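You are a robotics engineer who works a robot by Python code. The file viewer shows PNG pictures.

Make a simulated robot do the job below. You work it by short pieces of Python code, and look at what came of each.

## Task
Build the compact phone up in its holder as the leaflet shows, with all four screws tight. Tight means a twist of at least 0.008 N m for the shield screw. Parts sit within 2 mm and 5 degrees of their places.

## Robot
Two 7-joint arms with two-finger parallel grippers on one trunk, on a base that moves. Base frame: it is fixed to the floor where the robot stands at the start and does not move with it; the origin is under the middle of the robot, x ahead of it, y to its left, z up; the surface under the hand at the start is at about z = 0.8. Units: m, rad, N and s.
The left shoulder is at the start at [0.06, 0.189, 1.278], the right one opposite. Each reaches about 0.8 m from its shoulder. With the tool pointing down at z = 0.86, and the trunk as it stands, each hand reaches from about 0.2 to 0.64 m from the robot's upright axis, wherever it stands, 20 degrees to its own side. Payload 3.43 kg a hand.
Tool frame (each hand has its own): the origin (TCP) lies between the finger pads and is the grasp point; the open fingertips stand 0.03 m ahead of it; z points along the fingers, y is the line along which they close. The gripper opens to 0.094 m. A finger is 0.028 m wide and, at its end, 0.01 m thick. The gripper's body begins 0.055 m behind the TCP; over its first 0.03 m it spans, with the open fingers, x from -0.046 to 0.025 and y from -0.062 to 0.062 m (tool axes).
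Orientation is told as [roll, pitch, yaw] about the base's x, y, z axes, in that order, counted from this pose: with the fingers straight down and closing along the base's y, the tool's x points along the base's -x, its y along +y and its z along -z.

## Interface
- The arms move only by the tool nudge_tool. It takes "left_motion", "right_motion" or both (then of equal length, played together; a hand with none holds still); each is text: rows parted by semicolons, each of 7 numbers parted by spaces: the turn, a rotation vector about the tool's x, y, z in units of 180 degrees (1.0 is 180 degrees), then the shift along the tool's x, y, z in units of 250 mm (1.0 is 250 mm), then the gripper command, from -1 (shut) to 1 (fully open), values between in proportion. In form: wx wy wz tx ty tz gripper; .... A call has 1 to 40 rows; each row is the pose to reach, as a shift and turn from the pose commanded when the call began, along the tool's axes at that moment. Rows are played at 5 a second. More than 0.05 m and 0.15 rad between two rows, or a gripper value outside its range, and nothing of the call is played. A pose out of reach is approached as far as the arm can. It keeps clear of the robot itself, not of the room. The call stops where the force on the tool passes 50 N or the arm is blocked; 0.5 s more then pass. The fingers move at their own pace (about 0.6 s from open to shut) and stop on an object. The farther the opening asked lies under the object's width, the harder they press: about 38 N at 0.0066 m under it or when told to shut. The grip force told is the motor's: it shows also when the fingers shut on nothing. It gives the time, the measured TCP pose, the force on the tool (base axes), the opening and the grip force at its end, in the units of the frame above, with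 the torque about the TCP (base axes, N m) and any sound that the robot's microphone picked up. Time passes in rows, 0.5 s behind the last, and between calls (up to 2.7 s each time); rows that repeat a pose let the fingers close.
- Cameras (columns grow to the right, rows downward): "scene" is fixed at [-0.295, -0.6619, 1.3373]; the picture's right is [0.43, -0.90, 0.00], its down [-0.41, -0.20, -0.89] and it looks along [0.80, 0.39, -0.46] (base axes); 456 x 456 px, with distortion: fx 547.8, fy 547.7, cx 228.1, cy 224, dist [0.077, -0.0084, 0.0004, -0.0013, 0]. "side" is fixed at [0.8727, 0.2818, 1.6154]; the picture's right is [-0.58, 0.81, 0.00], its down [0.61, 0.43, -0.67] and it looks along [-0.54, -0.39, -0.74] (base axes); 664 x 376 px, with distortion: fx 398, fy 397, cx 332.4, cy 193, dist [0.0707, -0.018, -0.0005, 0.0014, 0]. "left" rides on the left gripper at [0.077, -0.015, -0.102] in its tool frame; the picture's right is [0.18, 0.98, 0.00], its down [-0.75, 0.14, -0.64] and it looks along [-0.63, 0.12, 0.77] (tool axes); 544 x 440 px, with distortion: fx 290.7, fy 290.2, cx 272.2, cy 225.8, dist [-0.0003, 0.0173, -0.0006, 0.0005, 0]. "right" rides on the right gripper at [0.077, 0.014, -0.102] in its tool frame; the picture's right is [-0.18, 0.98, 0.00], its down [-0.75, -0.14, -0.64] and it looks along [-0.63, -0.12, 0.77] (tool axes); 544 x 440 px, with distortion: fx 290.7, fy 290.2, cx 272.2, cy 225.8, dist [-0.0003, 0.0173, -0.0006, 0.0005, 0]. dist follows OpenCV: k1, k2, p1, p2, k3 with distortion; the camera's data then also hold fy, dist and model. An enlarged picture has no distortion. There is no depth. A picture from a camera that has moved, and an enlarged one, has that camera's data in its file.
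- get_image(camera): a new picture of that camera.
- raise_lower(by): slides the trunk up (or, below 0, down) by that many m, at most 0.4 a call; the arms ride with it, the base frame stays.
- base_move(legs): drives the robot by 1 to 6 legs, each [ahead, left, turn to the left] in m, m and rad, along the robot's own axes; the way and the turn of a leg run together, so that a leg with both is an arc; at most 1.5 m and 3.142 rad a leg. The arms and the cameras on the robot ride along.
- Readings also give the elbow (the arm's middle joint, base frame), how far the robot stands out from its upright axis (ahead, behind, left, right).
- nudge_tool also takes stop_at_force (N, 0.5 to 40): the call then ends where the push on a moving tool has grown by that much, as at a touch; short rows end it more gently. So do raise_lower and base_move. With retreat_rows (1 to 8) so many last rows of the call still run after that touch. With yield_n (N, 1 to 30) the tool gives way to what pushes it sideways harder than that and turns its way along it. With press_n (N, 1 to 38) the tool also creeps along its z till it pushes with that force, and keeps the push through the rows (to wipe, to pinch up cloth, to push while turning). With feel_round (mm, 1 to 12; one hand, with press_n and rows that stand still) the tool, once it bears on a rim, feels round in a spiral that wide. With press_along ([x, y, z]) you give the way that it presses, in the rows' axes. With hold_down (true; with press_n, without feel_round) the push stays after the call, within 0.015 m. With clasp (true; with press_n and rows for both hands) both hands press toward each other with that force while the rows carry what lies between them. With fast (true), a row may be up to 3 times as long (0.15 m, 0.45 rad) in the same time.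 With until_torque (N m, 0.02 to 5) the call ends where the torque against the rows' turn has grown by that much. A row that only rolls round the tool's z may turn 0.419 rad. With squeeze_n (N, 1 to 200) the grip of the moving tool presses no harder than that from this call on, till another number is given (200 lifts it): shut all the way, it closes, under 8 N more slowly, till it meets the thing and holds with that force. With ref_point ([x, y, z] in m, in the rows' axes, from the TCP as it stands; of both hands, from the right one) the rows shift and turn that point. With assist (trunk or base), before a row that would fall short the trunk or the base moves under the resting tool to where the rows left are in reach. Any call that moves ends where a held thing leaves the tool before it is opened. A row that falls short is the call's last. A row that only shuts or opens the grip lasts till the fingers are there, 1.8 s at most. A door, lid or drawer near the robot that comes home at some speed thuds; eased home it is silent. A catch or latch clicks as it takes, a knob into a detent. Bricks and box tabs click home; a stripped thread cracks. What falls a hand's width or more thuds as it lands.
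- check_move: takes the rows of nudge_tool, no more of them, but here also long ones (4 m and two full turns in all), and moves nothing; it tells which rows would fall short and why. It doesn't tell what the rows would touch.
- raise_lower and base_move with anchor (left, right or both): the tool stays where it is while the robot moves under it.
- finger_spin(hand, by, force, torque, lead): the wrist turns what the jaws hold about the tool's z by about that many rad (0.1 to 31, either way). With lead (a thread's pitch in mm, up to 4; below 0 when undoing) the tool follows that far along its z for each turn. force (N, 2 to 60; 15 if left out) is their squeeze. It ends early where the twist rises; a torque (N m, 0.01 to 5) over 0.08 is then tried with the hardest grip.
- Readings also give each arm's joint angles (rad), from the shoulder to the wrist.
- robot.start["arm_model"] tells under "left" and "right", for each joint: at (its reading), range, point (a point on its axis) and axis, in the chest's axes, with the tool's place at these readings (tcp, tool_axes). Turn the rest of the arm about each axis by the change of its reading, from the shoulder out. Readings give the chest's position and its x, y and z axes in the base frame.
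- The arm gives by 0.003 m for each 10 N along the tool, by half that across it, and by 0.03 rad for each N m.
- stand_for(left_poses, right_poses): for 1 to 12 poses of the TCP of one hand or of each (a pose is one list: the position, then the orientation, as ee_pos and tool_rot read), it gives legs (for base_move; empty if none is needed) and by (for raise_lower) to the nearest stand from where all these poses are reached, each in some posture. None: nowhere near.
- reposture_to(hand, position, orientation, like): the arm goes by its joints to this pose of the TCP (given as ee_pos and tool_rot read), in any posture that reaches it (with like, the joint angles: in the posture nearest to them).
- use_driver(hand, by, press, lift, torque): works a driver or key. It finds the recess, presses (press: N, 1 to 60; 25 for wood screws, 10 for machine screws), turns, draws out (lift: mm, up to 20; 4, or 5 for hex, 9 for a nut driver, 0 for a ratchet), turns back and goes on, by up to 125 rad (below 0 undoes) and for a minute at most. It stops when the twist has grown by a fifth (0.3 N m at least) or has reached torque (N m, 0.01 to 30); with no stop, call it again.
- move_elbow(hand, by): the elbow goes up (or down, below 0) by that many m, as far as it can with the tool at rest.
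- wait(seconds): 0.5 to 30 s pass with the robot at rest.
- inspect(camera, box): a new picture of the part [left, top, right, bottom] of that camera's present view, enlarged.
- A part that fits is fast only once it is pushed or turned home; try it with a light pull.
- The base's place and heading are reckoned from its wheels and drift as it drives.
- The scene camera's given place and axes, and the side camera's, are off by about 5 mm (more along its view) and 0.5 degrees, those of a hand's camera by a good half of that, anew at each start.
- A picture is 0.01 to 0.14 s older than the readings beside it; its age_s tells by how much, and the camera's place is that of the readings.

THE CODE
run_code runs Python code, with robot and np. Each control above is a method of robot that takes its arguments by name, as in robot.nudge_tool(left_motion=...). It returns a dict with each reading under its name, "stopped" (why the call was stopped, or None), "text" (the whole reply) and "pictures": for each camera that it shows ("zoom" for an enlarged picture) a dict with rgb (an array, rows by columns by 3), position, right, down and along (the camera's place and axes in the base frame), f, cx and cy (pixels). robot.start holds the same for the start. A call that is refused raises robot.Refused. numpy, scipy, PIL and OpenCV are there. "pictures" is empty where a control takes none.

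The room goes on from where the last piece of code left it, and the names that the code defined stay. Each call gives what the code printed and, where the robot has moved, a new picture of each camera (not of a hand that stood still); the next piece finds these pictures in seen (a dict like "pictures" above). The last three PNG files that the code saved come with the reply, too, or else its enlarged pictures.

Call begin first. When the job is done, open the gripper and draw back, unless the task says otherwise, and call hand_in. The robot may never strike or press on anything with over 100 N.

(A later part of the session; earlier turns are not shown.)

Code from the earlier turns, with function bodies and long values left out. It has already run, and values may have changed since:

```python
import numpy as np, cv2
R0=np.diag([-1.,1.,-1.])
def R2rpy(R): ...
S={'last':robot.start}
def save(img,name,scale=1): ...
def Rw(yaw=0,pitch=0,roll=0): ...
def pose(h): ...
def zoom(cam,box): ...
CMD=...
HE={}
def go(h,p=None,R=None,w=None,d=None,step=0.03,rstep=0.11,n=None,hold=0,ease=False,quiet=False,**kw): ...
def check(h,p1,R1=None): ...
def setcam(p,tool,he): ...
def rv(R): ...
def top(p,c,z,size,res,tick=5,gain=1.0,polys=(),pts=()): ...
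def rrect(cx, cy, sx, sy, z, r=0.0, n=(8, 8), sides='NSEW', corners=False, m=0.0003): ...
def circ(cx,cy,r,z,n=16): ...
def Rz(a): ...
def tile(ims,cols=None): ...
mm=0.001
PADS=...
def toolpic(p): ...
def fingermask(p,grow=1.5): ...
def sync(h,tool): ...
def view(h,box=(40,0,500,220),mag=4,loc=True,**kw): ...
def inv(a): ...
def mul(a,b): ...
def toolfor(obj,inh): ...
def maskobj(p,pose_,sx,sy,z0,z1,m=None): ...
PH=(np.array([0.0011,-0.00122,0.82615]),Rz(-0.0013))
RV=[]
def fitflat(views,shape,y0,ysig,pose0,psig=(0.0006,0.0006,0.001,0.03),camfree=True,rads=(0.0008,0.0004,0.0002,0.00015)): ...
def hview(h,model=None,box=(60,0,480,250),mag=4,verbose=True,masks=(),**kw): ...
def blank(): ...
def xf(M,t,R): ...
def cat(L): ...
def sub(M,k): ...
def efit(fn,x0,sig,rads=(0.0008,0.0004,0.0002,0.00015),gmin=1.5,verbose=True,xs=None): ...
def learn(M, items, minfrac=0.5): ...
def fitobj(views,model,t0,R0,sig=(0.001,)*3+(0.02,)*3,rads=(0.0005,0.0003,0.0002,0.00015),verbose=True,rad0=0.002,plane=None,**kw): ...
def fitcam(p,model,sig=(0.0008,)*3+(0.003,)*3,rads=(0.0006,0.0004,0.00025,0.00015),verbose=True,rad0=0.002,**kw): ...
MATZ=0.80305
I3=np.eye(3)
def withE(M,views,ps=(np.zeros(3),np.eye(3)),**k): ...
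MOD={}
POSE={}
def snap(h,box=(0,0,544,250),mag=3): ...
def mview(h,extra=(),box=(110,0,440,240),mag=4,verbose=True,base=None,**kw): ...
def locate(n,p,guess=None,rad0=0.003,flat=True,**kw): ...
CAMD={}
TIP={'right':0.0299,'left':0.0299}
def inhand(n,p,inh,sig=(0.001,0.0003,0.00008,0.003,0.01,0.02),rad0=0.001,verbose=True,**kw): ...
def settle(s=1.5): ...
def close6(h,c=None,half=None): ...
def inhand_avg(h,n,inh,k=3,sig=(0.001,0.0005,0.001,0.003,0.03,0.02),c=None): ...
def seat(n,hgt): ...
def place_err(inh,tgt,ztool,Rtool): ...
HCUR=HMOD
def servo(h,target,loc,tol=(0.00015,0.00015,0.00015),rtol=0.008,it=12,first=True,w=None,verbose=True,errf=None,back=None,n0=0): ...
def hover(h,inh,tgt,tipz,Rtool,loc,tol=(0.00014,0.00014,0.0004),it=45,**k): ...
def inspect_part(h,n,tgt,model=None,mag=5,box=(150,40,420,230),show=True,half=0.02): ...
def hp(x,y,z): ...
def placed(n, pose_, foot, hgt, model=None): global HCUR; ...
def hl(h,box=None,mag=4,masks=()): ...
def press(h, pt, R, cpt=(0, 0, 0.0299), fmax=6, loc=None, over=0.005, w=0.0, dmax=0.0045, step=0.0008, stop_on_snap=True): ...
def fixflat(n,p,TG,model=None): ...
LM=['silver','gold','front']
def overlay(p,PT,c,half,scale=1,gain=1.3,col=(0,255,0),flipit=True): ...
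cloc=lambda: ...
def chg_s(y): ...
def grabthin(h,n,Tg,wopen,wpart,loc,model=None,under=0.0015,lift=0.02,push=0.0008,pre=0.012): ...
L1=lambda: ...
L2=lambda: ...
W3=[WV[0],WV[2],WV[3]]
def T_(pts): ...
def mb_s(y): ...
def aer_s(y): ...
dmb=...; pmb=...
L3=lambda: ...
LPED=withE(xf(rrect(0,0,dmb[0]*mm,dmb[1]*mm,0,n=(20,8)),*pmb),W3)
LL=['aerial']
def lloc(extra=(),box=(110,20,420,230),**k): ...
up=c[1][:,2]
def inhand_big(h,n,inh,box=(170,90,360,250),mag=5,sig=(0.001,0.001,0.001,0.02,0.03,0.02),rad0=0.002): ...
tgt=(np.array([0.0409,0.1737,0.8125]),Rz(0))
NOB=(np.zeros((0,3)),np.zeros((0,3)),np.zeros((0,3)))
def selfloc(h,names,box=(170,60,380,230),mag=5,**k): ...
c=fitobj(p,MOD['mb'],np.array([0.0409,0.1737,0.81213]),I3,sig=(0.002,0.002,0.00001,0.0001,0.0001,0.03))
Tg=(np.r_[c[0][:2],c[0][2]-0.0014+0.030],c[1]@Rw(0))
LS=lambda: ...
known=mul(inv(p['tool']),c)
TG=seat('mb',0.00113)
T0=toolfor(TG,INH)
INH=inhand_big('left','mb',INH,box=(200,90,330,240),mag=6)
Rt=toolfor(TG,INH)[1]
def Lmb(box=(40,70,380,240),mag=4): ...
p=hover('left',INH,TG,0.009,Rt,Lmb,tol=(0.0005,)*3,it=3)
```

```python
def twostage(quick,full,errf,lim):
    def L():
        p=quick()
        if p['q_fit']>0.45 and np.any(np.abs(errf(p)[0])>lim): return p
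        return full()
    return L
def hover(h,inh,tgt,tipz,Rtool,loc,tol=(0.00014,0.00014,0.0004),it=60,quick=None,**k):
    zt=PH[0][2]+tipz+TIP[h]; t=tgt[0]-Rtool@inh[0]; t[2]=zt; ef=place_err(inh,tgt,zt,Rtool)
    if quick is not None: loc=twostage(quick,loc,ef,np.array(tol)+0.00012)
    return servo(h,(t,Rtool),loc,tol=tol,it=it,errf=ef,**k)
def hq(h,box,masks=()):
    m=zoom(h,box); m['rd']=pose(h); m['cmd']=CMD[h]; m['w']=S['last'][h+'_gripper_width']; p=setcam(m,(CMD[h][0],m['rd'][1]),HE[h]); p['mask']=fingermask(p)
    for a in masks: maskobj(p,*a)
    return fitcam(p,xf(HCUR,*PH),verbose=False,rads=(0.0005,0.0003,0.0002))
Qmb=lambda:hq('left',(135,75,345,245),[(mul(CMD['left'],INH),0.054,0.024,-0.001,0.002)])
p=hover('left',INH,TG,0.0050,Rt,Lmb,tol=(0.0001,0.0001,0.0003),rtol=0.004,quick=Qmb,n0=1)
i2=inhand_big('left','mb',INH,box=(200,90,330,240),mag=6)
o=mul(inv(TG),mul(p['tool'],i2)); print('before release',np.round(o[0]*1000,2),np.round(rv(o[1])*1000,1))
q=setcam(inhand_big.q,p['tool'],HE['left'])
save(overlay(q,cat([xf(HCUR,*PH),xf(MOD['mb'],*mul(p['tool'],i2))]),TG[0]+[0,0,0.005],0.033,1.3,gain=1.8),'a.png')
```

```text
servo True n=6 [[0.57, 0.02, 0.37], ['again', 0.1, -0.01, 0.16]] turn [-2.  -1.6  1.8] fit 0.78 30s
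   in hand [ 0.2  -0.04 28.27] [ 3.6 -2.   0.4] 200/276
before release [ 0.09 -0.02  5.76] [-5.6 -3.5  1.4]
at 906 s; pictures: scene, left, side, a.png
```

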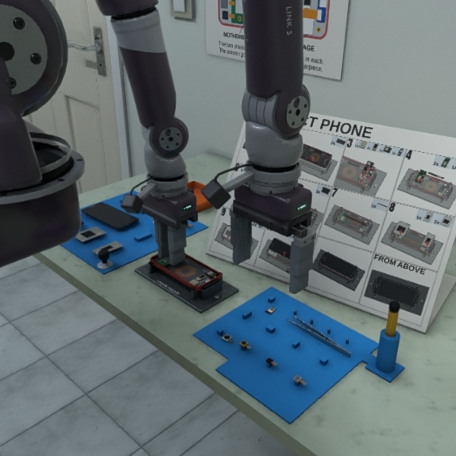

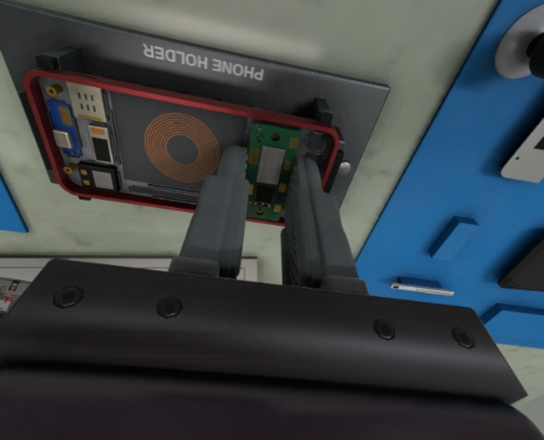

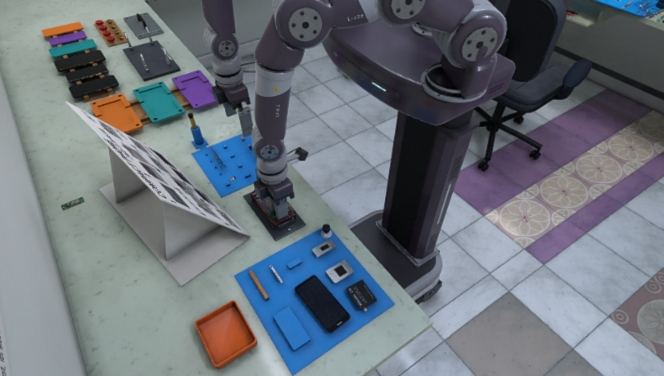

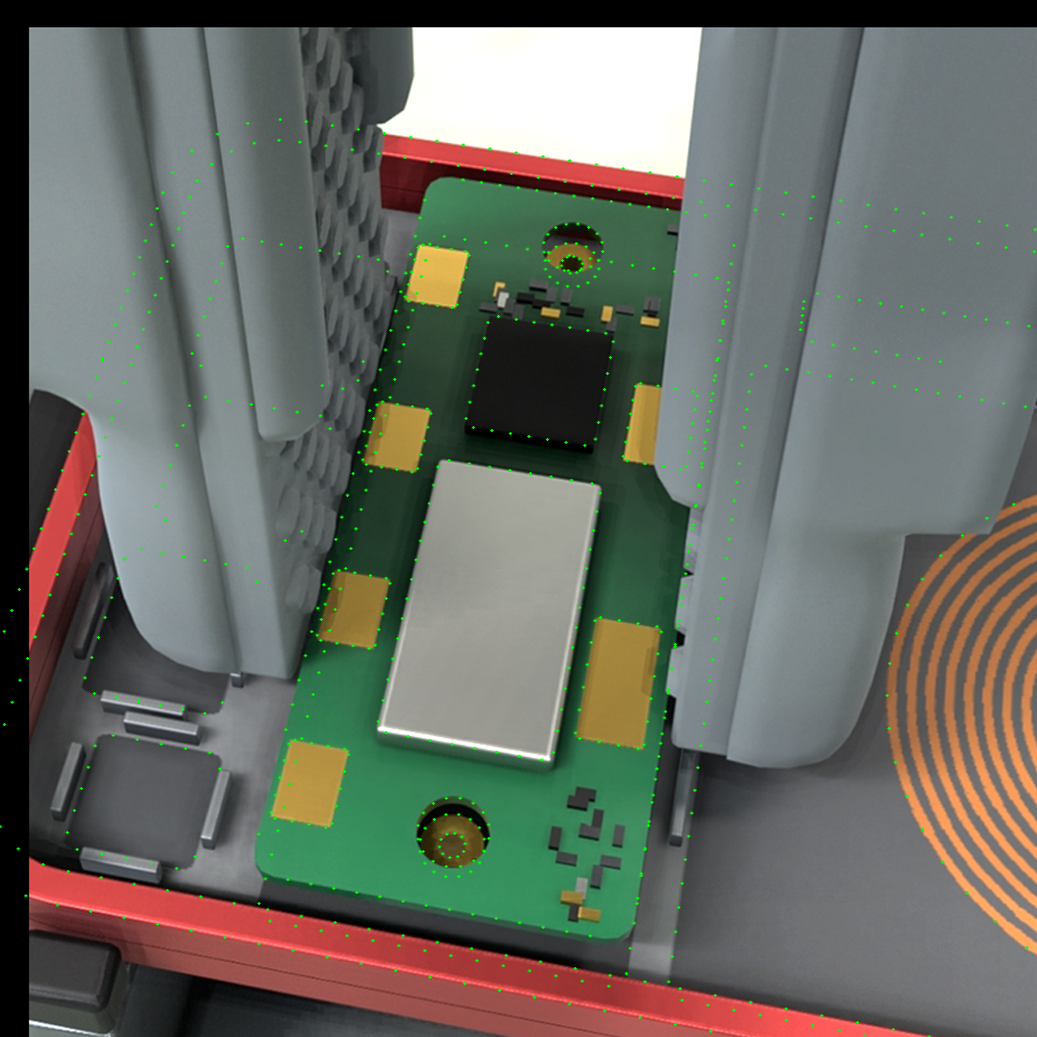

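```python
go('left',w=0.0258,n=1,hold=1); sync('left',p['tool'])
go('left',d=[0,0,0.008],quiet=True)
go('left',d=[0.012,0,0.015],step=0.006,hold=3,quiet=True,w=0.07)
p,o=inspect_part('left','mb',TG,box=(60,30,380,230),half=0.033,mag=4)
```

```text
L t=907 cmd [  1.39  35.29 861.15] [-0.001  0.002  0.003] rd-cmd [-1.1 -0.5  0. ] F [ 0.1 -0.2 -0.2] w=25.6 gf=0.0  
mb off seat [ 0.09 -0.06 -0.05] turn [1.1 1.5 0.8] fit 232/301 cam 0.79
at 909 s; pictures: scene, left, side, a.png
```

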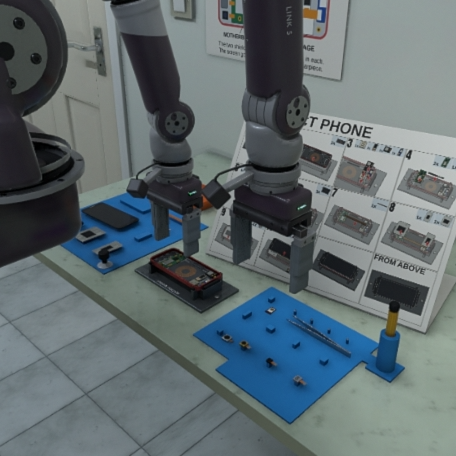

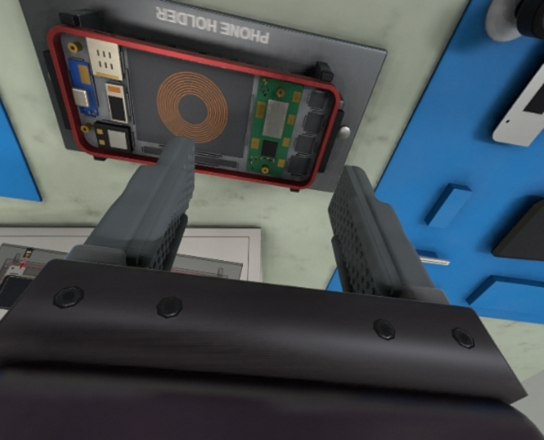

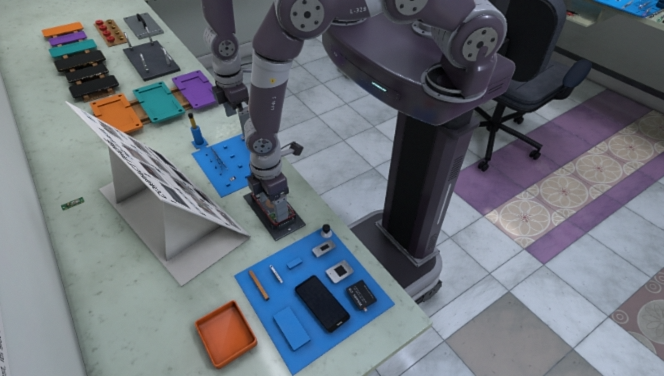

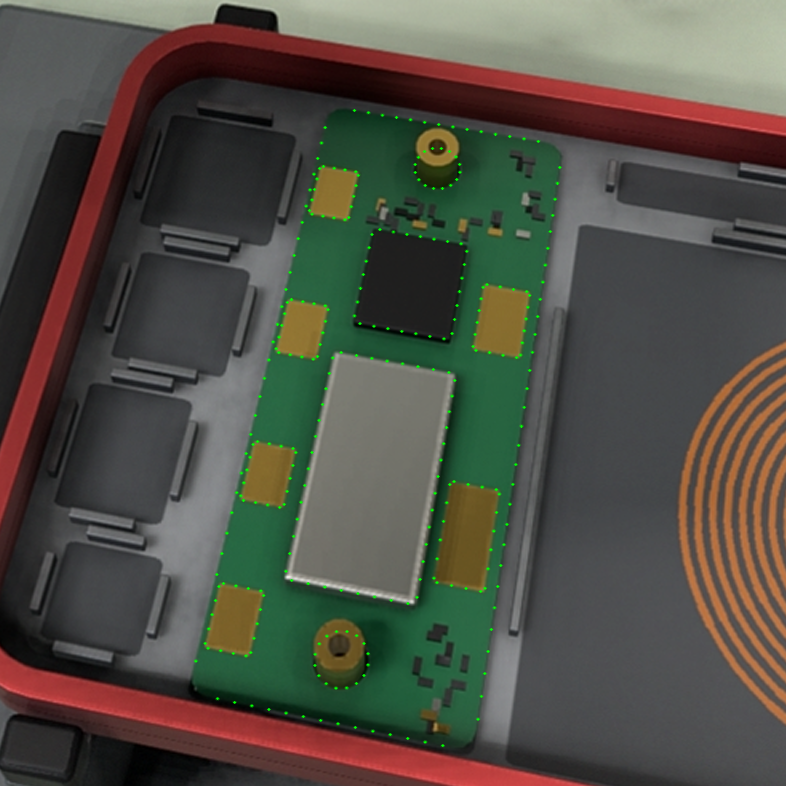

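```python
sync('left',p['tool'])
Rt=PH[1]@Rw(0); Lp=lambda:hl('left',box=(60,60,380,240),mag=3.3)
hd,p=press('left',(-2,36.5,2.57),Rt,cpt=(0,0,0.030),loc=Lp)
go('left',d=[0.012,0,0.012],w=0.07,hold=3,quiet=True)
p,o=inspect_part('left','mb',TG,box=(60,30,380,230),show=False,mag=4); sync('left',p['tool'])
POSE['mb']=fixflat('mb',p,TG); M=MOD['mb']; k=np.linalg.norm(np.abs(M[0][:,:2])-[0.0215,0],axis=1)>0.0025
placed('mb',POSE['mb'],PADS['mb'],0.0011,sub(M,k))
def pick_rel(h,n,off,ztip,R,wopen,wpart,under=0.0014,model=None,box=(150,60,400,230),mag=5,pre=0.008,tolz=0.0003,lift=0.02,ibox=None,dzprior=0.00001):
    # off: TCP offset in the part's frame (x,y); ztip: fingertip height against the part's top; R: tool turn in the part's frame
    model=model or n; c=POSE[n]
    def T(c): return (np.r_[(c[0]+c[1]@[off[0],off[1],0])[:2],c[0][2]+ztip+TIP[h]],c[1]@R)
    Tg=T(c); go(h,Tg[0]+[0,0,0.04],Tg[1],w=wopen,quiet=True)
    go(h,Tg[0]+[0,0,pre+0.008],Tg[1],step=0.012,hold=4,quiet=True)
    p=snap(h,box,mag); p['mask']=fingermask(p,1.0)
    c2=fitobj(p,MOD[model],*c,sig=(0.002,0.002,dzprior,0.0001,0.0001,0.03),rad0=0.003,verbose=False); print('   seen',np.round((c2[0]-c[0])*1000,2),np.round(rv(c2[1]@c[1].T)[2],4),'%d/%d'%(efit.inl,efit.n))
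    assert efit.inl>max(15,0.45*efit.n),'part not where expected'
    POSE[model]=POSE[n]=c=c2; Tg=T(c); LS=lambda:selfloc(h,[model],box=box,mag=mag,rad0=0.003)
    go(h,Tg[0]+[0,0,pre],Tg[1],step=0.01,hold=4,quiet=True); p=LS(); assert p['q_fit']>0.5,'lost'; sync(h,p['tool'])
    p=servo(h,Tg,LS,tol=(0.0006,0.0005,tolz),it=8); assert p['q_fit']>0.5,'lost'
    known=mul(inv(p['tool']),c); print('   known',np.round(known[0]*1000,2))
    go(h,w=wpart-under,n=1,hold=4)
    go(h,d=[0,0,lift],step=0.005,hold=3,quiet=True)
    return inhand_big(h,model,known,box=ibox or box,mag=6)
go('left',d=[0,0,0.03],quiet=True); go('left',[0.04,0.16,0.90],Rw(0),quiet=True)
AB=(190,130,340,215)
INH=pick_rel('left','aerial',(-0.0108,0),-0.0026,Rw(0),0.059,0.053,ibox=AB)
go('left',d=[0,0,0.03],quiet=True); go('left',[0.02,0.12,0.90],quiet=True)
TG=seat('aerial',0.0029); Rt=PH[1]@Rw(0)
go('left',toolfor(TG,INH)[0]+[0,0,0.03],Rt,quiet=True)
INH=inhand_big('left','aerial',INH,box=AB,mag=6); print(np.round(rv(INH[1]@R0)*1000,1))
La=lambda:hl('left',box=(130,60,430,220),mag=4,masks=[(mul(CMD['left'],INH),0.005,0.054,-0.003,0.0)])
p=hover('left',INH,TG,0.009,Rt,La,tol=(0.0005,)*3,it=3)
save(overlay(p,cat([xf(HCUR,*PH),xf(MOD['aerial'],*mul(p['tool'],INH))]),TG[0]+[-0.015,0,0],0.055,1.0,gain=1.6),'a.png')
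```

```text
cam inl 352/835 tool [ -0.56  35.85 863.56] [-0.0068  0.0239 -0.0049] -cmd [ 0.29  0.57 -0.16] [-6.7 23.9 -3.5]
   pressed F=8.0 contact at [-2.56 35.72  2.62] heard []
mb off seat [ 0.17 -0.04 -0.08] turn [1.7 0.4 1.2] fit 237/301 cam 0.79
   seen [ 0.05 -0.58  0.  ] -0.0006 145/172
   servo True n=2 [[-0.16, 0.18, 0.2], ['again', -0.13, 0.17, 0.21]] turn [-3.   1.1  0.8] fit 0.92 19s
   known [-10.96  -0.1   27.6 ]
L t=932 cmd [ 80.03 175.74 841.29] [-0.    -0.    -0.002] rd-cmd [-0.6 -0.1  0.1] F [-0.1  0.1  0.1] w=52.5 gf=5.4  
   in hand [-10.56  -0.03  26.7 ] [-24.8 -26.1  -0.8] 150/161
   in hand [-10.59  -0.02  26.73] [  4.6 -12.2   1.4] 105/161
[-23.2 -39.4   1.1]
   servo True n=3 [[-0.45, 0.69, 0.28], ['again', -0.31, 0.19, 0.13]] turn [ 3.9 -5.   2.7] fit 0.89 23s
at 942 s; pictures: scene, left, side, a.png
```

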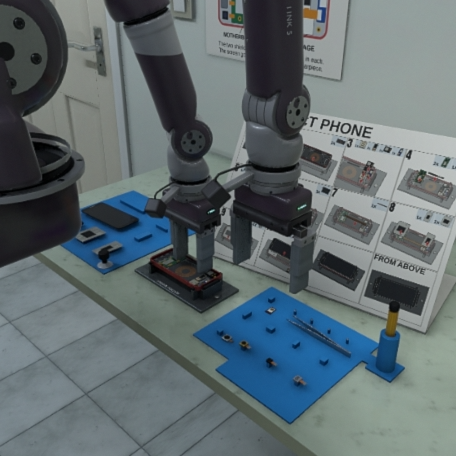

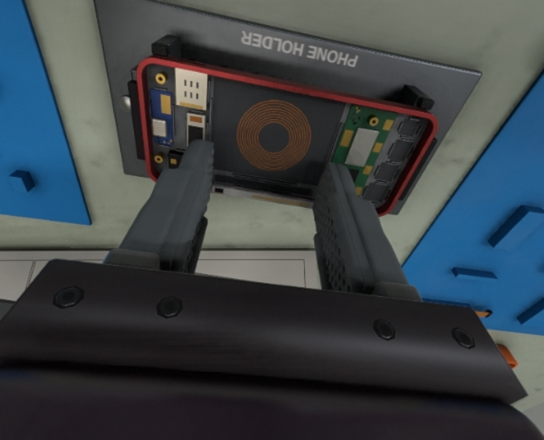

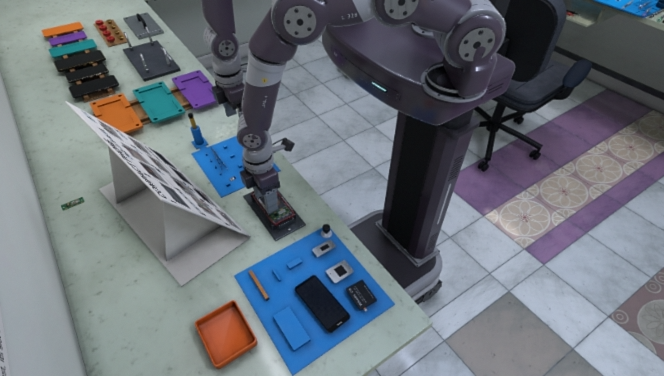

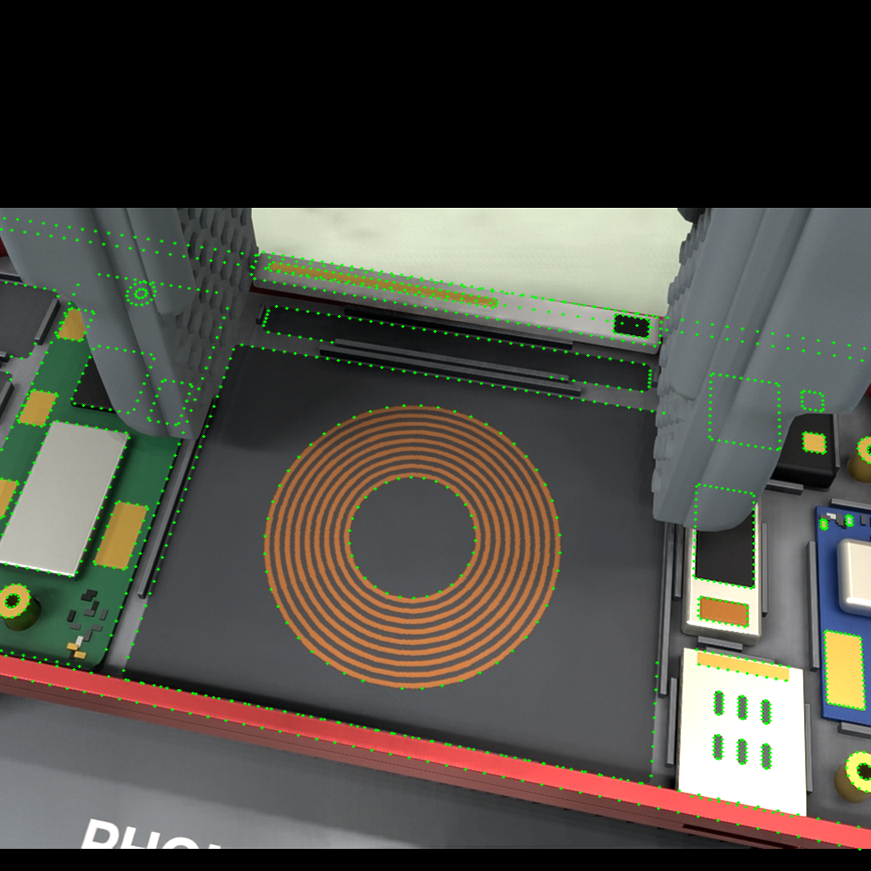

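```python
INH=inhand_big('left','aerial',INH,box=AB,mag=6); print(np.round(rv(INH[1]@R0)*1000,1))
Qa=lambda:hq('left',(150,70,390,200),[(mul(CMD['left'],INH),0.005,0.054,-0.003,0.0)])
p=hover('left',INH,TG,0.0048,Rt,La,tol=(0.00013,0.00016,0.0003),rtol=0.004,quick=Qa,n0=1)
i2=inhand_big('left','aerial',INH,box=AB,mag=6)
o=mul(inv(TG),mul(p['tool'],i2)); print('before release',np.round(o[0]*1000,2),np.round(rv(o[1])*1000,1))
if p['ok'] and np.abs(o[0][:2]).max()<0.0002 and abs(rv(o[1])[2])<0.005:
    go('left',w=0.0566,n=1,hold=1); sync('left',p['tool'])
    go('left',d=[0,0,0.008],quiet=True)
    go('left',d=[0.02,0,0.015],step=0.006,hold=3,quiet=True,w=0.08)
    p,o=inspect_part('left','aerial',TG,box=(120,30,430,200),half=0.035,mag=5)
else: blank()
```

```text
in hand [-10.56  -0.02  26.68] [-2.  13.6 -1.1] 123/161
[-25.1 -25.7   0.2]
   servo True n=12 [[-0.14, 0.14, 0.47], ['again', -0.04, -0.1, 0.23]] turn [-0.6 -1.2 -0.5] fit 0.86 68s
   in hand [-10.56  -0.03  26.69] [-2.9 -1.3 -1.7] 159/161
before release [-0.03 -0.11  5.46] [ 27.5 -28.2   0.9]
L t=966 cmd [ 14.38  -7.74 860.95] [ 0.     0.    -0.001] rd-cmd [-1.1 -0.5 -1.7] F [ 0.2 -0.1 -0.3] w=56.9 gf=0.0  
aerial off seat [-0.28  0.24  0.11] turn [-11.4  60.7  -2. ] fit 138/170 cam 0.82
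at 968 s; pictures: scene, left, side, a.png
```

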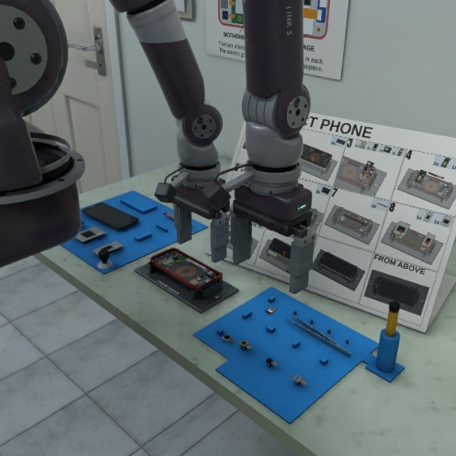

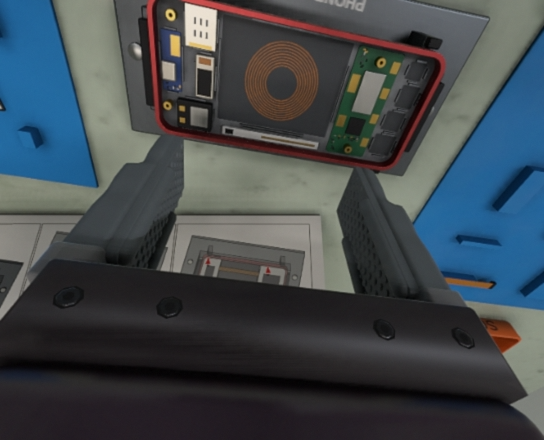

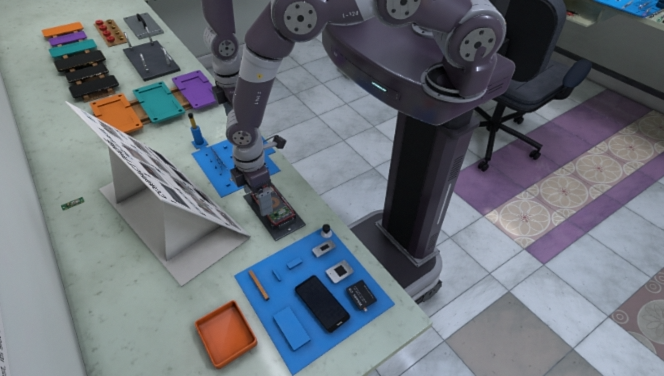

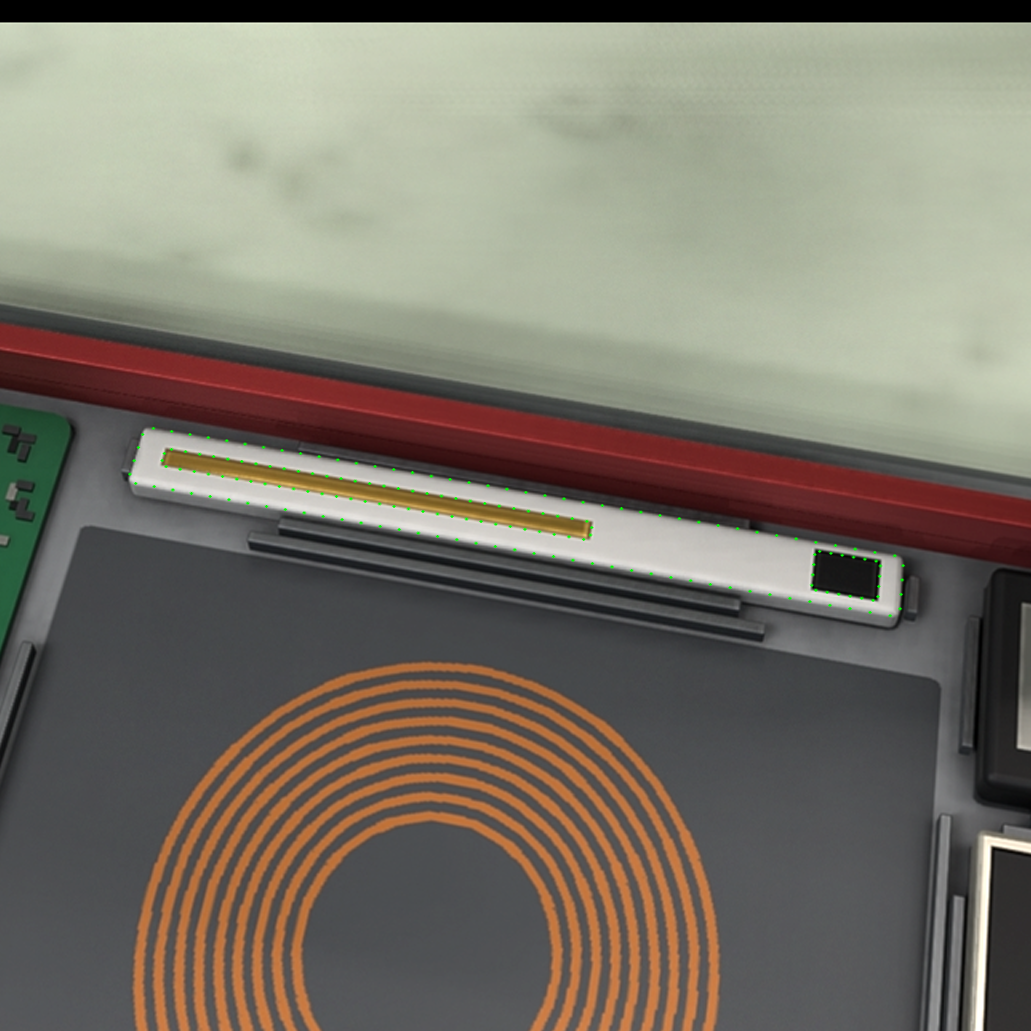

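```python
sync('left',p['tool'])
Lp=lambda:hl('left',box=(100,60,440,220),mag=3.3)
hd,p=press('left',(23.8,-6.5,2.9),Rt,cpt=(-0.012,0,0.030),loc=Lp)
go('left',d=[0.02,0,0.012],w=0.08,hold=3,quiet=True)
p,o=inspect_part('left','aerial',TG,box=(120,30,430,200),show=False,mag=5); sync('left',p['tool'])
POSE['aerial']=fixflat('aerial',p,TG); placed('aerial',POSE['aerial'],PADS['aerial'],0.0029,sub(MOD['aerial'],MOD['aerial'][0][:,2]>-0.0001))
Lp=lambda:hl('left',box=(60,60,380,240),mag=3.3)
hd,p=press('left',(-5,36.5,2.57),Rt,cpt=(0,0,0.030),loc=Lp,fmax=15,dmax=0.008)
go('left',d=[0.012,0,0.012],w=0.07,hold=3,quiet=True)
p,o=inspect_part('left','mb',seat('mb',0.00113),box=(60,30,380,230),show=False,mag=4); sync('left',p['tool']); blank()
```

```text
L t=976 cmd [ 12.89  -7.74 858.45] [-0.     0.    -0.001] rd-cmd [-0.8 -1.5 -0.7] F [-0.4 -0.3  1.6] w=0.0 gf=6.2  | heard: snap
   pressed F=2.2 contact at [23.91 -6.77  2.54] heard ['heard: snap']
aerial off seat [-0.2   0.04  0.11] turn [-8.4 48.8 -0.8] fit 148/172 cam 0.82
   cam inl 395/1039 tool [ -3.61  35.14 864.35] [ 0.0078  0.002  -0.0005] -cmd [ 0.25 -0.15  0.63] [7.8 2.  0.8]
Traceback (most recent call last):
  File "code89", line 9, in <module>
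    hd,p=press('left',(-5,36.5,2.57),Rt,cpt=(0,0,0.030),loc=Lp,fmax=15,dmax=0.008)
         ~~~~~^^^^^^^^^^^^^^^^^^^^^^^^^^^^^^^^^^^^^^^^^^^^^^^^^^^^^^^^^^^^^^^^^^^^
  File "code65", line 8, in press
    p=loc(); assert p['q_fit']>0.4; e=p['tool'][0]-CMD[h][0]; CMD[h]=(CMD[h][0]+e*0.8,CMD[h][1])
                    ^^^^^^^^^^^^^^
AssertionError
at 984 s; pictures: scene, left, side, 3812_zoom.png, 3813_zoom.png, 3814_zoom.png
```

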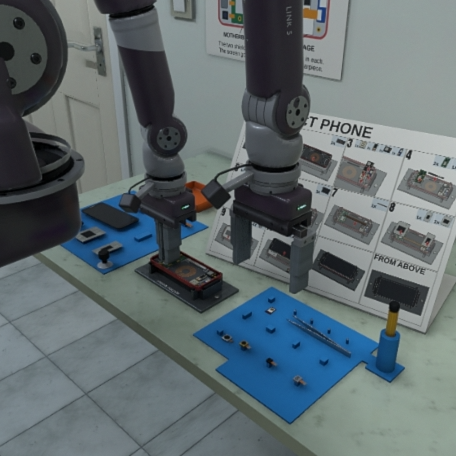

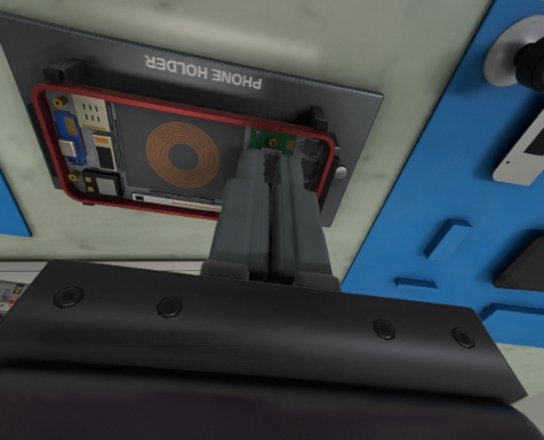

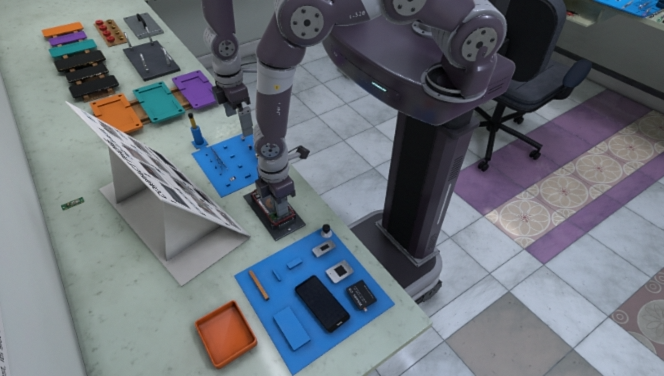

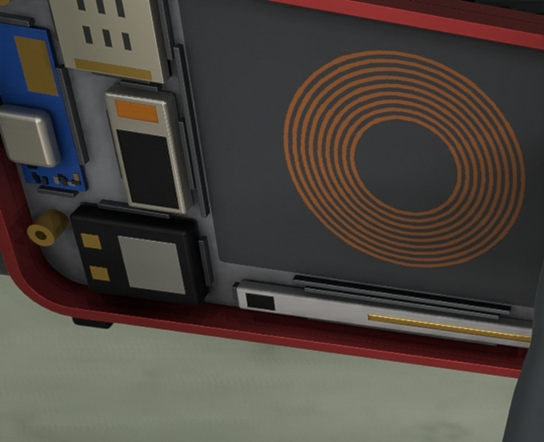

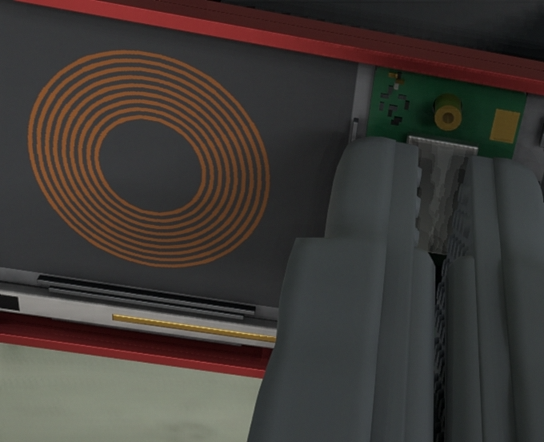

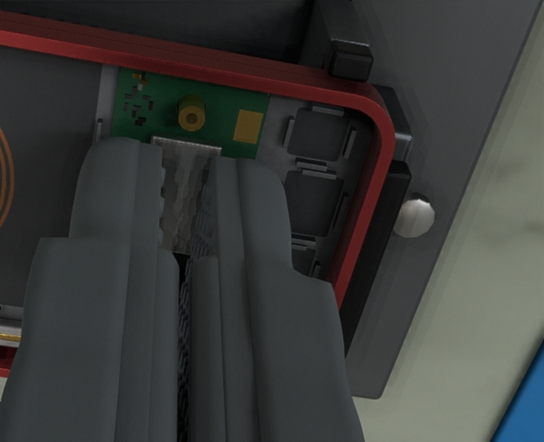

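```python
print(S['last']['left_gripper_width'])
def press(h,pt,R,cpt=(0,0,0.0299),fmax=6,loc=None,over=0.005,w=0.0,dmax=0.0045,step=0.0008,stop_on_snap=True):
    loc=loc or (lambda:hl(h,box=(130,60,420,240),mag=3.3))
    T0=hp(*pt)-R@np.array(cpt)
    go(h,T0+[0,0,over+0.006],R,hold=1,quiet=True)
    if abs(S['last'][h+'_gripper_width']-w)>0.001:
        go(h,w=w+0.004,hold=3,quiet=True); go(h,w=w,hold=6,quiet=True,squeeze_n=14)
    go(h,T0+[0,0,over],R,hold=5,quiet=True)
    p=loc(); assert p['q_fit']>0.45; e=p['tool'][0]-CMD[h][0]; CMD[h]=(CMD[h][0]+e*0.8,CMD[h][1])
    r=go(h,T0+[0,0,0.001],R,step=0.002,hold=4,quiet=True); heard=[]; d=0; Fs=[]
    while True:
        F=r[h+'_mean force'][2]; Fs.append(round(F,1))
        if 'heard' in r['text']: heard.append([l for l in r['text'].split('\n') if 'heard' in l][0])
        if F>fmax or (heard and stop_on_snap and F>2) or d>dmax+0.001: break
        r=go(h,d=[0,0,-step],n=1,hold=4,quiet=True); d+=step
    p=loc(); c=mul(inv(PH),mul(p['tool'],(np.array(cpt),I3)))[0]
    print('   pressed',Fs,'contact at',np.round(c*1000,2),'fit %.2f'%p['q_fit'],'heard',heard)
    r=go(h,d=[0,0,d+0.008],step=0.004,quiet=True,squeeze_n=200); return heard,p
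settle(2)
hd,p=press('left',(-3,36.5,2.57),Rt,cpt=(0,0,0.030),loc=Lp,fmax=15,dmax=0.008)
go('left',d=[0.012,0,0.012],w=0.07,hold=3,quiet=True)
p,o=inspect_part('left','mb',seat('mb',0.00113),box=(60,30,380,230),show=False,mag=4); sync('left',p['tool']); blank()
```

```text
0.0348
   cam inl 294/784 tool [ -2.03  35.62 855.98] [-0.0022 -0.0208 -0.0045] -cmd [-0.18  0.34  2.66] [ -2.3 -20.8  -3.2]
   pressed [-0.1, 0.1, 2.3, 5.4, 8.2, 7.9, 10.8, 13.4, 15.5] contact at [-2.55 36.77 -0.16] fit 0.38 heard []
mb off seat [ 0.24 -0.06 -0.03] turn [1.7 1.1 1.3] fit 234/301 cam 0.78
at 1001 s; pictures: scene, left, side, z.png
```

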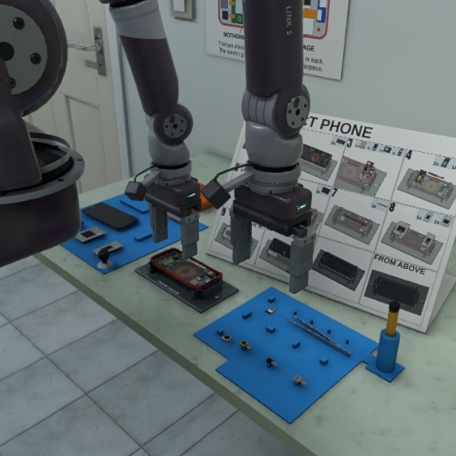

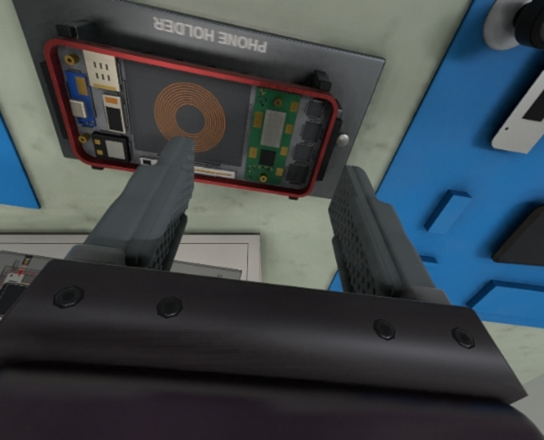

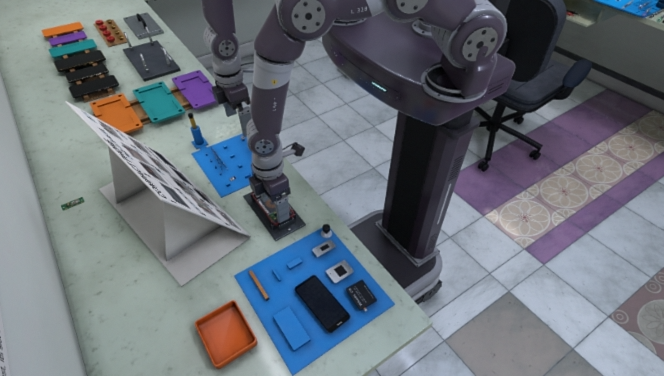

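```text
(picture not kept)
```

```python
POSE['mb']=fixflat('mb',p,seat('mb',0.00113))
HNOMB=sub(HCUR,~((np.abs(HCUR[0][:,0])<0.027)&(np.abs(HCUR[0][:,1]-0.0365)<0.012)&(HCUR[0][:,2]<0.004)))
def Lq(): return hview('left',HNOMB,box=(60,60,380,240),mag=4,verbose=False)
Tg=(hp(-3,36.7,30+1.55),Rt)
go('left',Tg[0]+[0,0,0.008],Rt,w=0.015,hold=3,quiet=True)
p=servo('left',Tg,Lq,tol=(0.0007,0.0004,0.0002),it=10)
go('left',w=0.0097,n=1,hold=4)
go('left',d=[0,0,0.0015],n=2,hold=5)
p=Lq(); p['mask']=fingermask(p,0); o=fitobj(p,MOD['mb'],*POSE['mb'],sig=(0.0002,0.0002,0.002,0.02,0.02,0.005)); print('board against seat',np.round(mul(inv(POSE['mb']),o)[0]*1000,2),'tips',np.round((p['tool'][0][2]-PH[0][2])*1000-30,2))
go('left',d=[0,0,-0.0015],n=2,hold=3,quiet=True)
go('left',w=0.015,n=1,hold=2,quiet=True)
go('left',d=[0,0,0.012],step=0.004,quiet=True)
go('left',d=[0.012,0,0.012],w=0.07,hold=3,quiet=True)
p,o=inspect_part('left','mb',seat('mb',0.00113),box=(60,30,380,230),show=False,mag=4); sync('left',p['tool']); blank()
```

```text
servo True n=2 [[0.26, -0.27, 0.08], ['again', 0.26, -0.27, 0.08]] turn [ 2.7  3.8 -0.2] fit 0.76 16s
L t=1006 cmd [ -1.85  35.48 857.7 ] [ 0.     0.    -0.001] rd-cmd [-0.9 -0.4 -0.7] F [-0.4  0.1  2.8] w=10.3 gf=1.4  
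L t=1007 cmd [ -1.85  35.48 859.2 ] [ 0.     0.    -0.001] rd-cmd [-0.9 -1.6 -1.1] F [ 0.1 -0.   0.4] w=9.3 gf=0.0  
   obj inl 42/91 [  1.01  35.08 827.63] rpy [ 0.0035  0.0049 -0.001 ] sd [0.06 0.02 0.11 4.19 2.04 1.06]
board against seat [-0.38 -0.1   0.37] tips 2.67
mb off seat [ 0.18  0.01 -0.18] turn [ 3.1 -0.9  2.7] fit 253/301 cam 0.81
at 1012 s; pictures: scene, side, z.png
```

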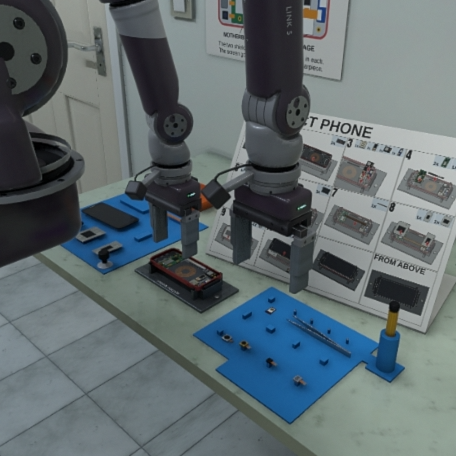

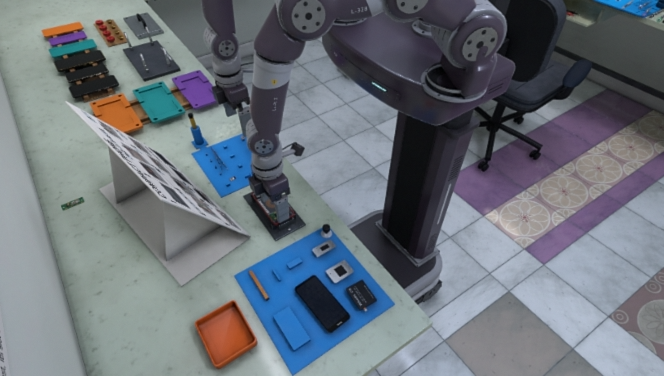

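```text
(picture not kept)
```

```python
POSE['mb']=fixflat('mb',p,seat('mb',0.00113)); M=MOD['mb']; k=np.linalg.norm(np.abs(M[0][:,:2])-[0.0215,0],axis=1)>0.0025
HCUR=cat([HNOMB,xf(sub(M,k),*mul(inv(PH),POSE['mb']))])
go('left',d=[0,0,0.03],quiet=True); go('left',[-0.02,0.24,0.97],Rw(0),w=0.094,quiet=True)
EV=[]
for pp,R in [([-0.05,-0.28,0.885],Rw(0)),([-0.055,-0.27,0.885],Rw(-1.57)),([-0.055,-0.27,0.885],Rw(1.57))]:
    go('right',pp,R,w=0.094,hold=4,quiet=True); EV.append(mview('right',LM,box=(130,0,430,230),mag=6,rad0=0.003)); sync('right',EV[-1]['tool'])
save(tile([top(v,[-0.0595,-0.305],0.8138,(0.02,0.028),0.00005,gain=1.4) for v in EV]),'a.png')
```

```text
cam inl 120/192 tool [ -51.96 -279.15  885.82] [-0.004   0.004  -0.0056] -cmd [-1.96  0.85  0.82] [-3.9  4.  -5.6]
   cam inl 138/195 tool [ -55.02 -269.38  885.12] [ 0.002   0.003  -1.5684] -cmd [-0.02  0.62  0.12] [ 3.  -2.   1.6]
   cam inl 117/180 tool [ -54.28 -270.35  884.83] [0.0045 0.0009 1.5679] -cmd [ 0.72 -0.35 -0.17] [-0.9  4.5 -2.1]
at 1028 s; pictures: scene, right, left, side, a.png
```

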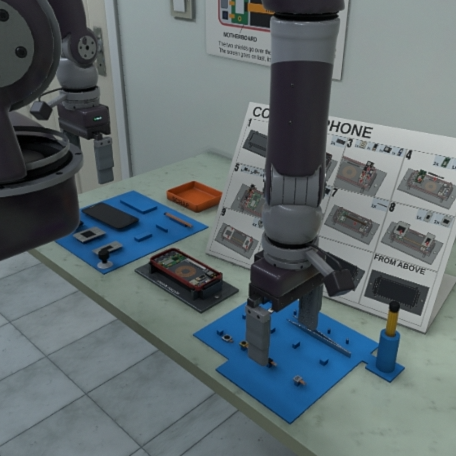

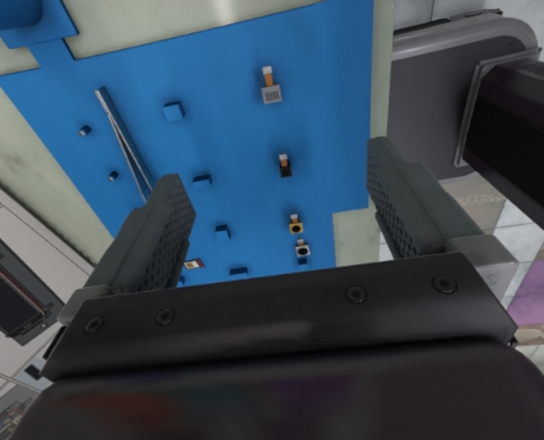

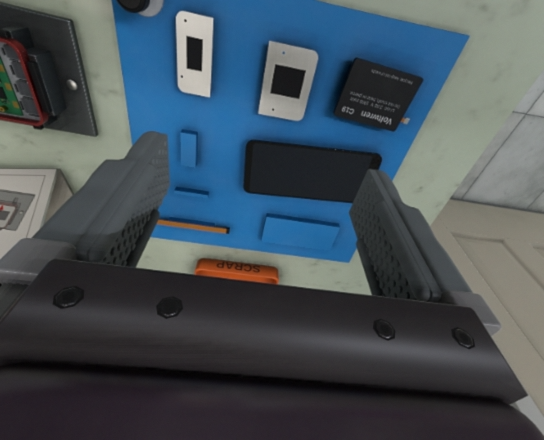

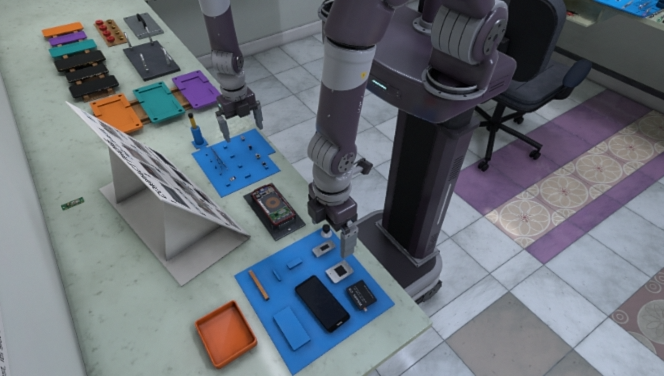

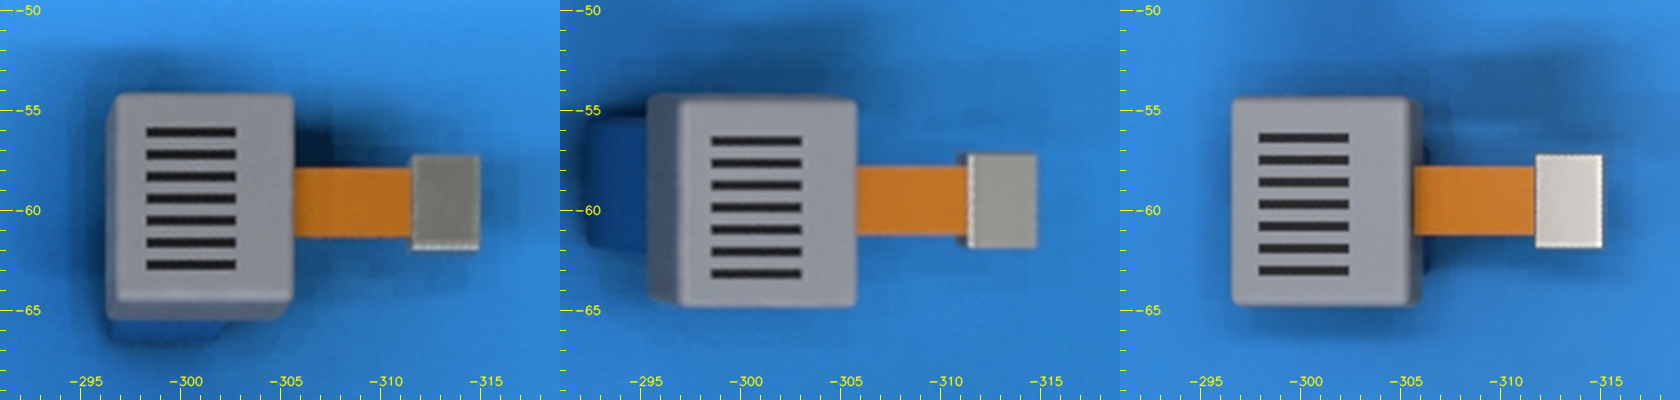

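```python
def ear_s(y):
    L=[rrect(k*y[0],y[1],y[2],y[3],0,n=(1,4),m=0.0002,sides='NS') for k in range(-3,4)]+[rrect(k*y[0],y[1],0.0004,y[3],0,n=(1,1),m=0.0002,sides='EW') for k in range(-3,4)]
    L+=[rrect(0,-12.22*mm,y[4],y[5],y[6],n=(6,4)),rrect(0,-7.6*mm,y[7],4.6*mm,y[8],n=(2,6),sides='NS')]
    return cat(L)
POSE['ear'],ye=fitflat(EV,ear_s,[1.11,0.75,0.45,4.5,4.73,3.4,-1.0,3.4,-1.1],0.1,[-0.05953,-0.3012,0.8146,0],psig=(0.0003,0.0003,0.0005,0.01),rads=(0.0003,0.0002,0.00015))
MOD['ear']=learn(ear_s(ye*mm),[(v,POSE['ear']) for v in EV],0.3)
for n,hb in (('front',4.0),('gold',5.0),('silver',6.0)):
    y=CAMD[n]*mm; zf=y[7]-0.0001
    raw=cat([circ(0,0,y[2],y[3],28),rrect(0,y[4],y[5],y[6],y[7],n=(7,5)),rrect(0,-(hb+9.05)/2*mm,3.4*mm,(9.05-hb-0.8)*mm,zf,n=(2,4),sides='NS')])
    its=[(v,fitobj(v,MOD[n],*POSE[n],sig=(0.0002,0.0002,0.00002,0.0002,0.0002,0.003),rad0=0,verbose=False)) for v in RV[1:4]]
    MOD[n+'_in']=learn(raw,its,0.3); print(n,len(raw[0]),len(MOD[n+'_in'][0]))
MOD['ear_in']=MOD['ear']
HGT={'front':POSE['front'][0][2]-0.81093,'gold':POSE['gold'][0][2]-0.81093,'silver':POSE['silver'][0][2]-MATZ,'ear':POSE['ear'][0][2]-0.81093}; print(HGT)
def grabcam(n,wpart,lm,xo=0.009,hang=0.0013):
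    h='right'; c=POSE[n]; model=n+'_in'; zb=c[0][2]-HGT[n]
    Tg=(np.r_[(c[0]+c[1]@[0,xo,0])[:2],zb+hang+TIP[h]],c[1]@Rw(np.pi/2))
    loc=lambda:mview(h,lm,box=(100,40,400,240),mag=4,verbose=False,rad0=0.0025)
    go(h,Tg[0]+[0,0,0.035],Tg[1],w=wpart+0.007,quiet=True); go(h,Tg[0]+[0,0,0.011],Tg[1],step=0.01,hold=4,quiet=True)
    p=loc(); assert p['q_fit']>0.5; sync(h,p['tool'])
    o=locate(model,p,c,verbose=False,rad0=0.002); print('   seen',np.round((o[0]-c[0])*1000,2),'%d/%d'%(efit.inl,efit.n)); assert efit.inl>0.5*efit.n and np.linalg.norm(o[0]-c[0])<0.0006,'part not where expected'
    p=servo(h,Tg,loc,tol=(0.0004,0.0006,0.0003),it=10)
    o=locate(model,p,c,verbose=False,rad0=0.002); assert efit.inl>0.5*efit.n and np.linalg.norm(o[0]-c[0])<0.0006,'part not where expected (2)'
    known=mul(inv(p['tool']),o); print('   before',np.round(known[0]*1000,2),end=''); cc=known[0]+[0.004,0,0]
    fr=inhand_avg(h,model,known,c=cc); bias=fr[0]-known[0]
    go(h,w=wpart-0.0012,n=1,hold=4,quiet=True)
    for k in range(3):
        r=go(h,d=[0,0,-0.0006],n=1,hold=5,quiet=True)
        if r[h+'_mean force'][2]>1.2: break
    p=loc(); p['mask']=fingermask(p,-0.3); o=fitobj(p,MOD[model],*o,sig=(0.002,0.002,0.00002,0.001,0.001,0.02),rad0=0.0015,verbose=False); on=mul(inv(p['tool']),o)
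    print('   bearing F=%.1f w=%.1f gf=%.1f'%(r[h+'_mean force'][2],r[h+'_gripper_width']*1000,r[h+'_gripper_force']),np.round(on[0]*1000,2),'%d/%d'%(efit.inl,efit.n),end='')
    f1=inhand_avg(h,model,on,c=cc)
    go(h,d=[0,0,0.02],step=0.005,hold=3,quiet=True)
    print('   lifted',end=''); f2=inhand_avg(h,model,on,c=cc)
    return dict(known=known,bias=bias,on=on,f1=f1,f2=f2,cc=cc)
GC=grabcam('front',0.0075,['gold','silver','ear'])
q=close6('right',GC['cc']); save(overlay(toolpic(q),xf(MOD['front_in'],*GC['f2']),GC['cc'],0.016,1.7,gain=1.8),'a.png')
```

```text
efit vis 306 found 306 inl 273 med 0.021
pose [ -59.72 -301.09  814.55] 0.0126 dims [ 1.1   0.73  0.43  4.45  4.73  3.49 -1.    3.55 -0.79] sdz 0.11
front 60 60
gold 60 59
silver 60 60
{'front': np.float64(0.004128754656636979), 'gold': np.float64(0.004047282692283272), 'silver': np.float64(0.00405725190023043), 'ear': np.float64(0.003624303332771528)}
   seen [ 0.05 -0.07  0.  ] 35/60
   servo True n=2 [[0.25, -0.41, 0.15], ['again', 0.27, -0.41, 0.22]] turn [ 4.5  2.3 -0.2] fit 0.87 16s
   before [ 8.77  0.17 27.24]   in hand [ 9.22  0.3  26.34] turn [ 0.9 24.5 -3.1] z spread [26.33 26.29 26.42] 50/60
   bearing F=1.2 w=7.2 gf=4.9 [ 8.71 -0.02 25.95] 27/52   in hand [ 9.43  0.3  24.61] turn [ 0.8 47.9 -4.7] z spread [24.65 24.68 24.5 ] 46/57
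   lifted   in hand [ 9.15  0.26 25.14] turn [ 1.  35.  -8.8] z spread [25.2  25.15 25.08] 39/45
at 1038 s; pictures: scene, right, side, a.png
```

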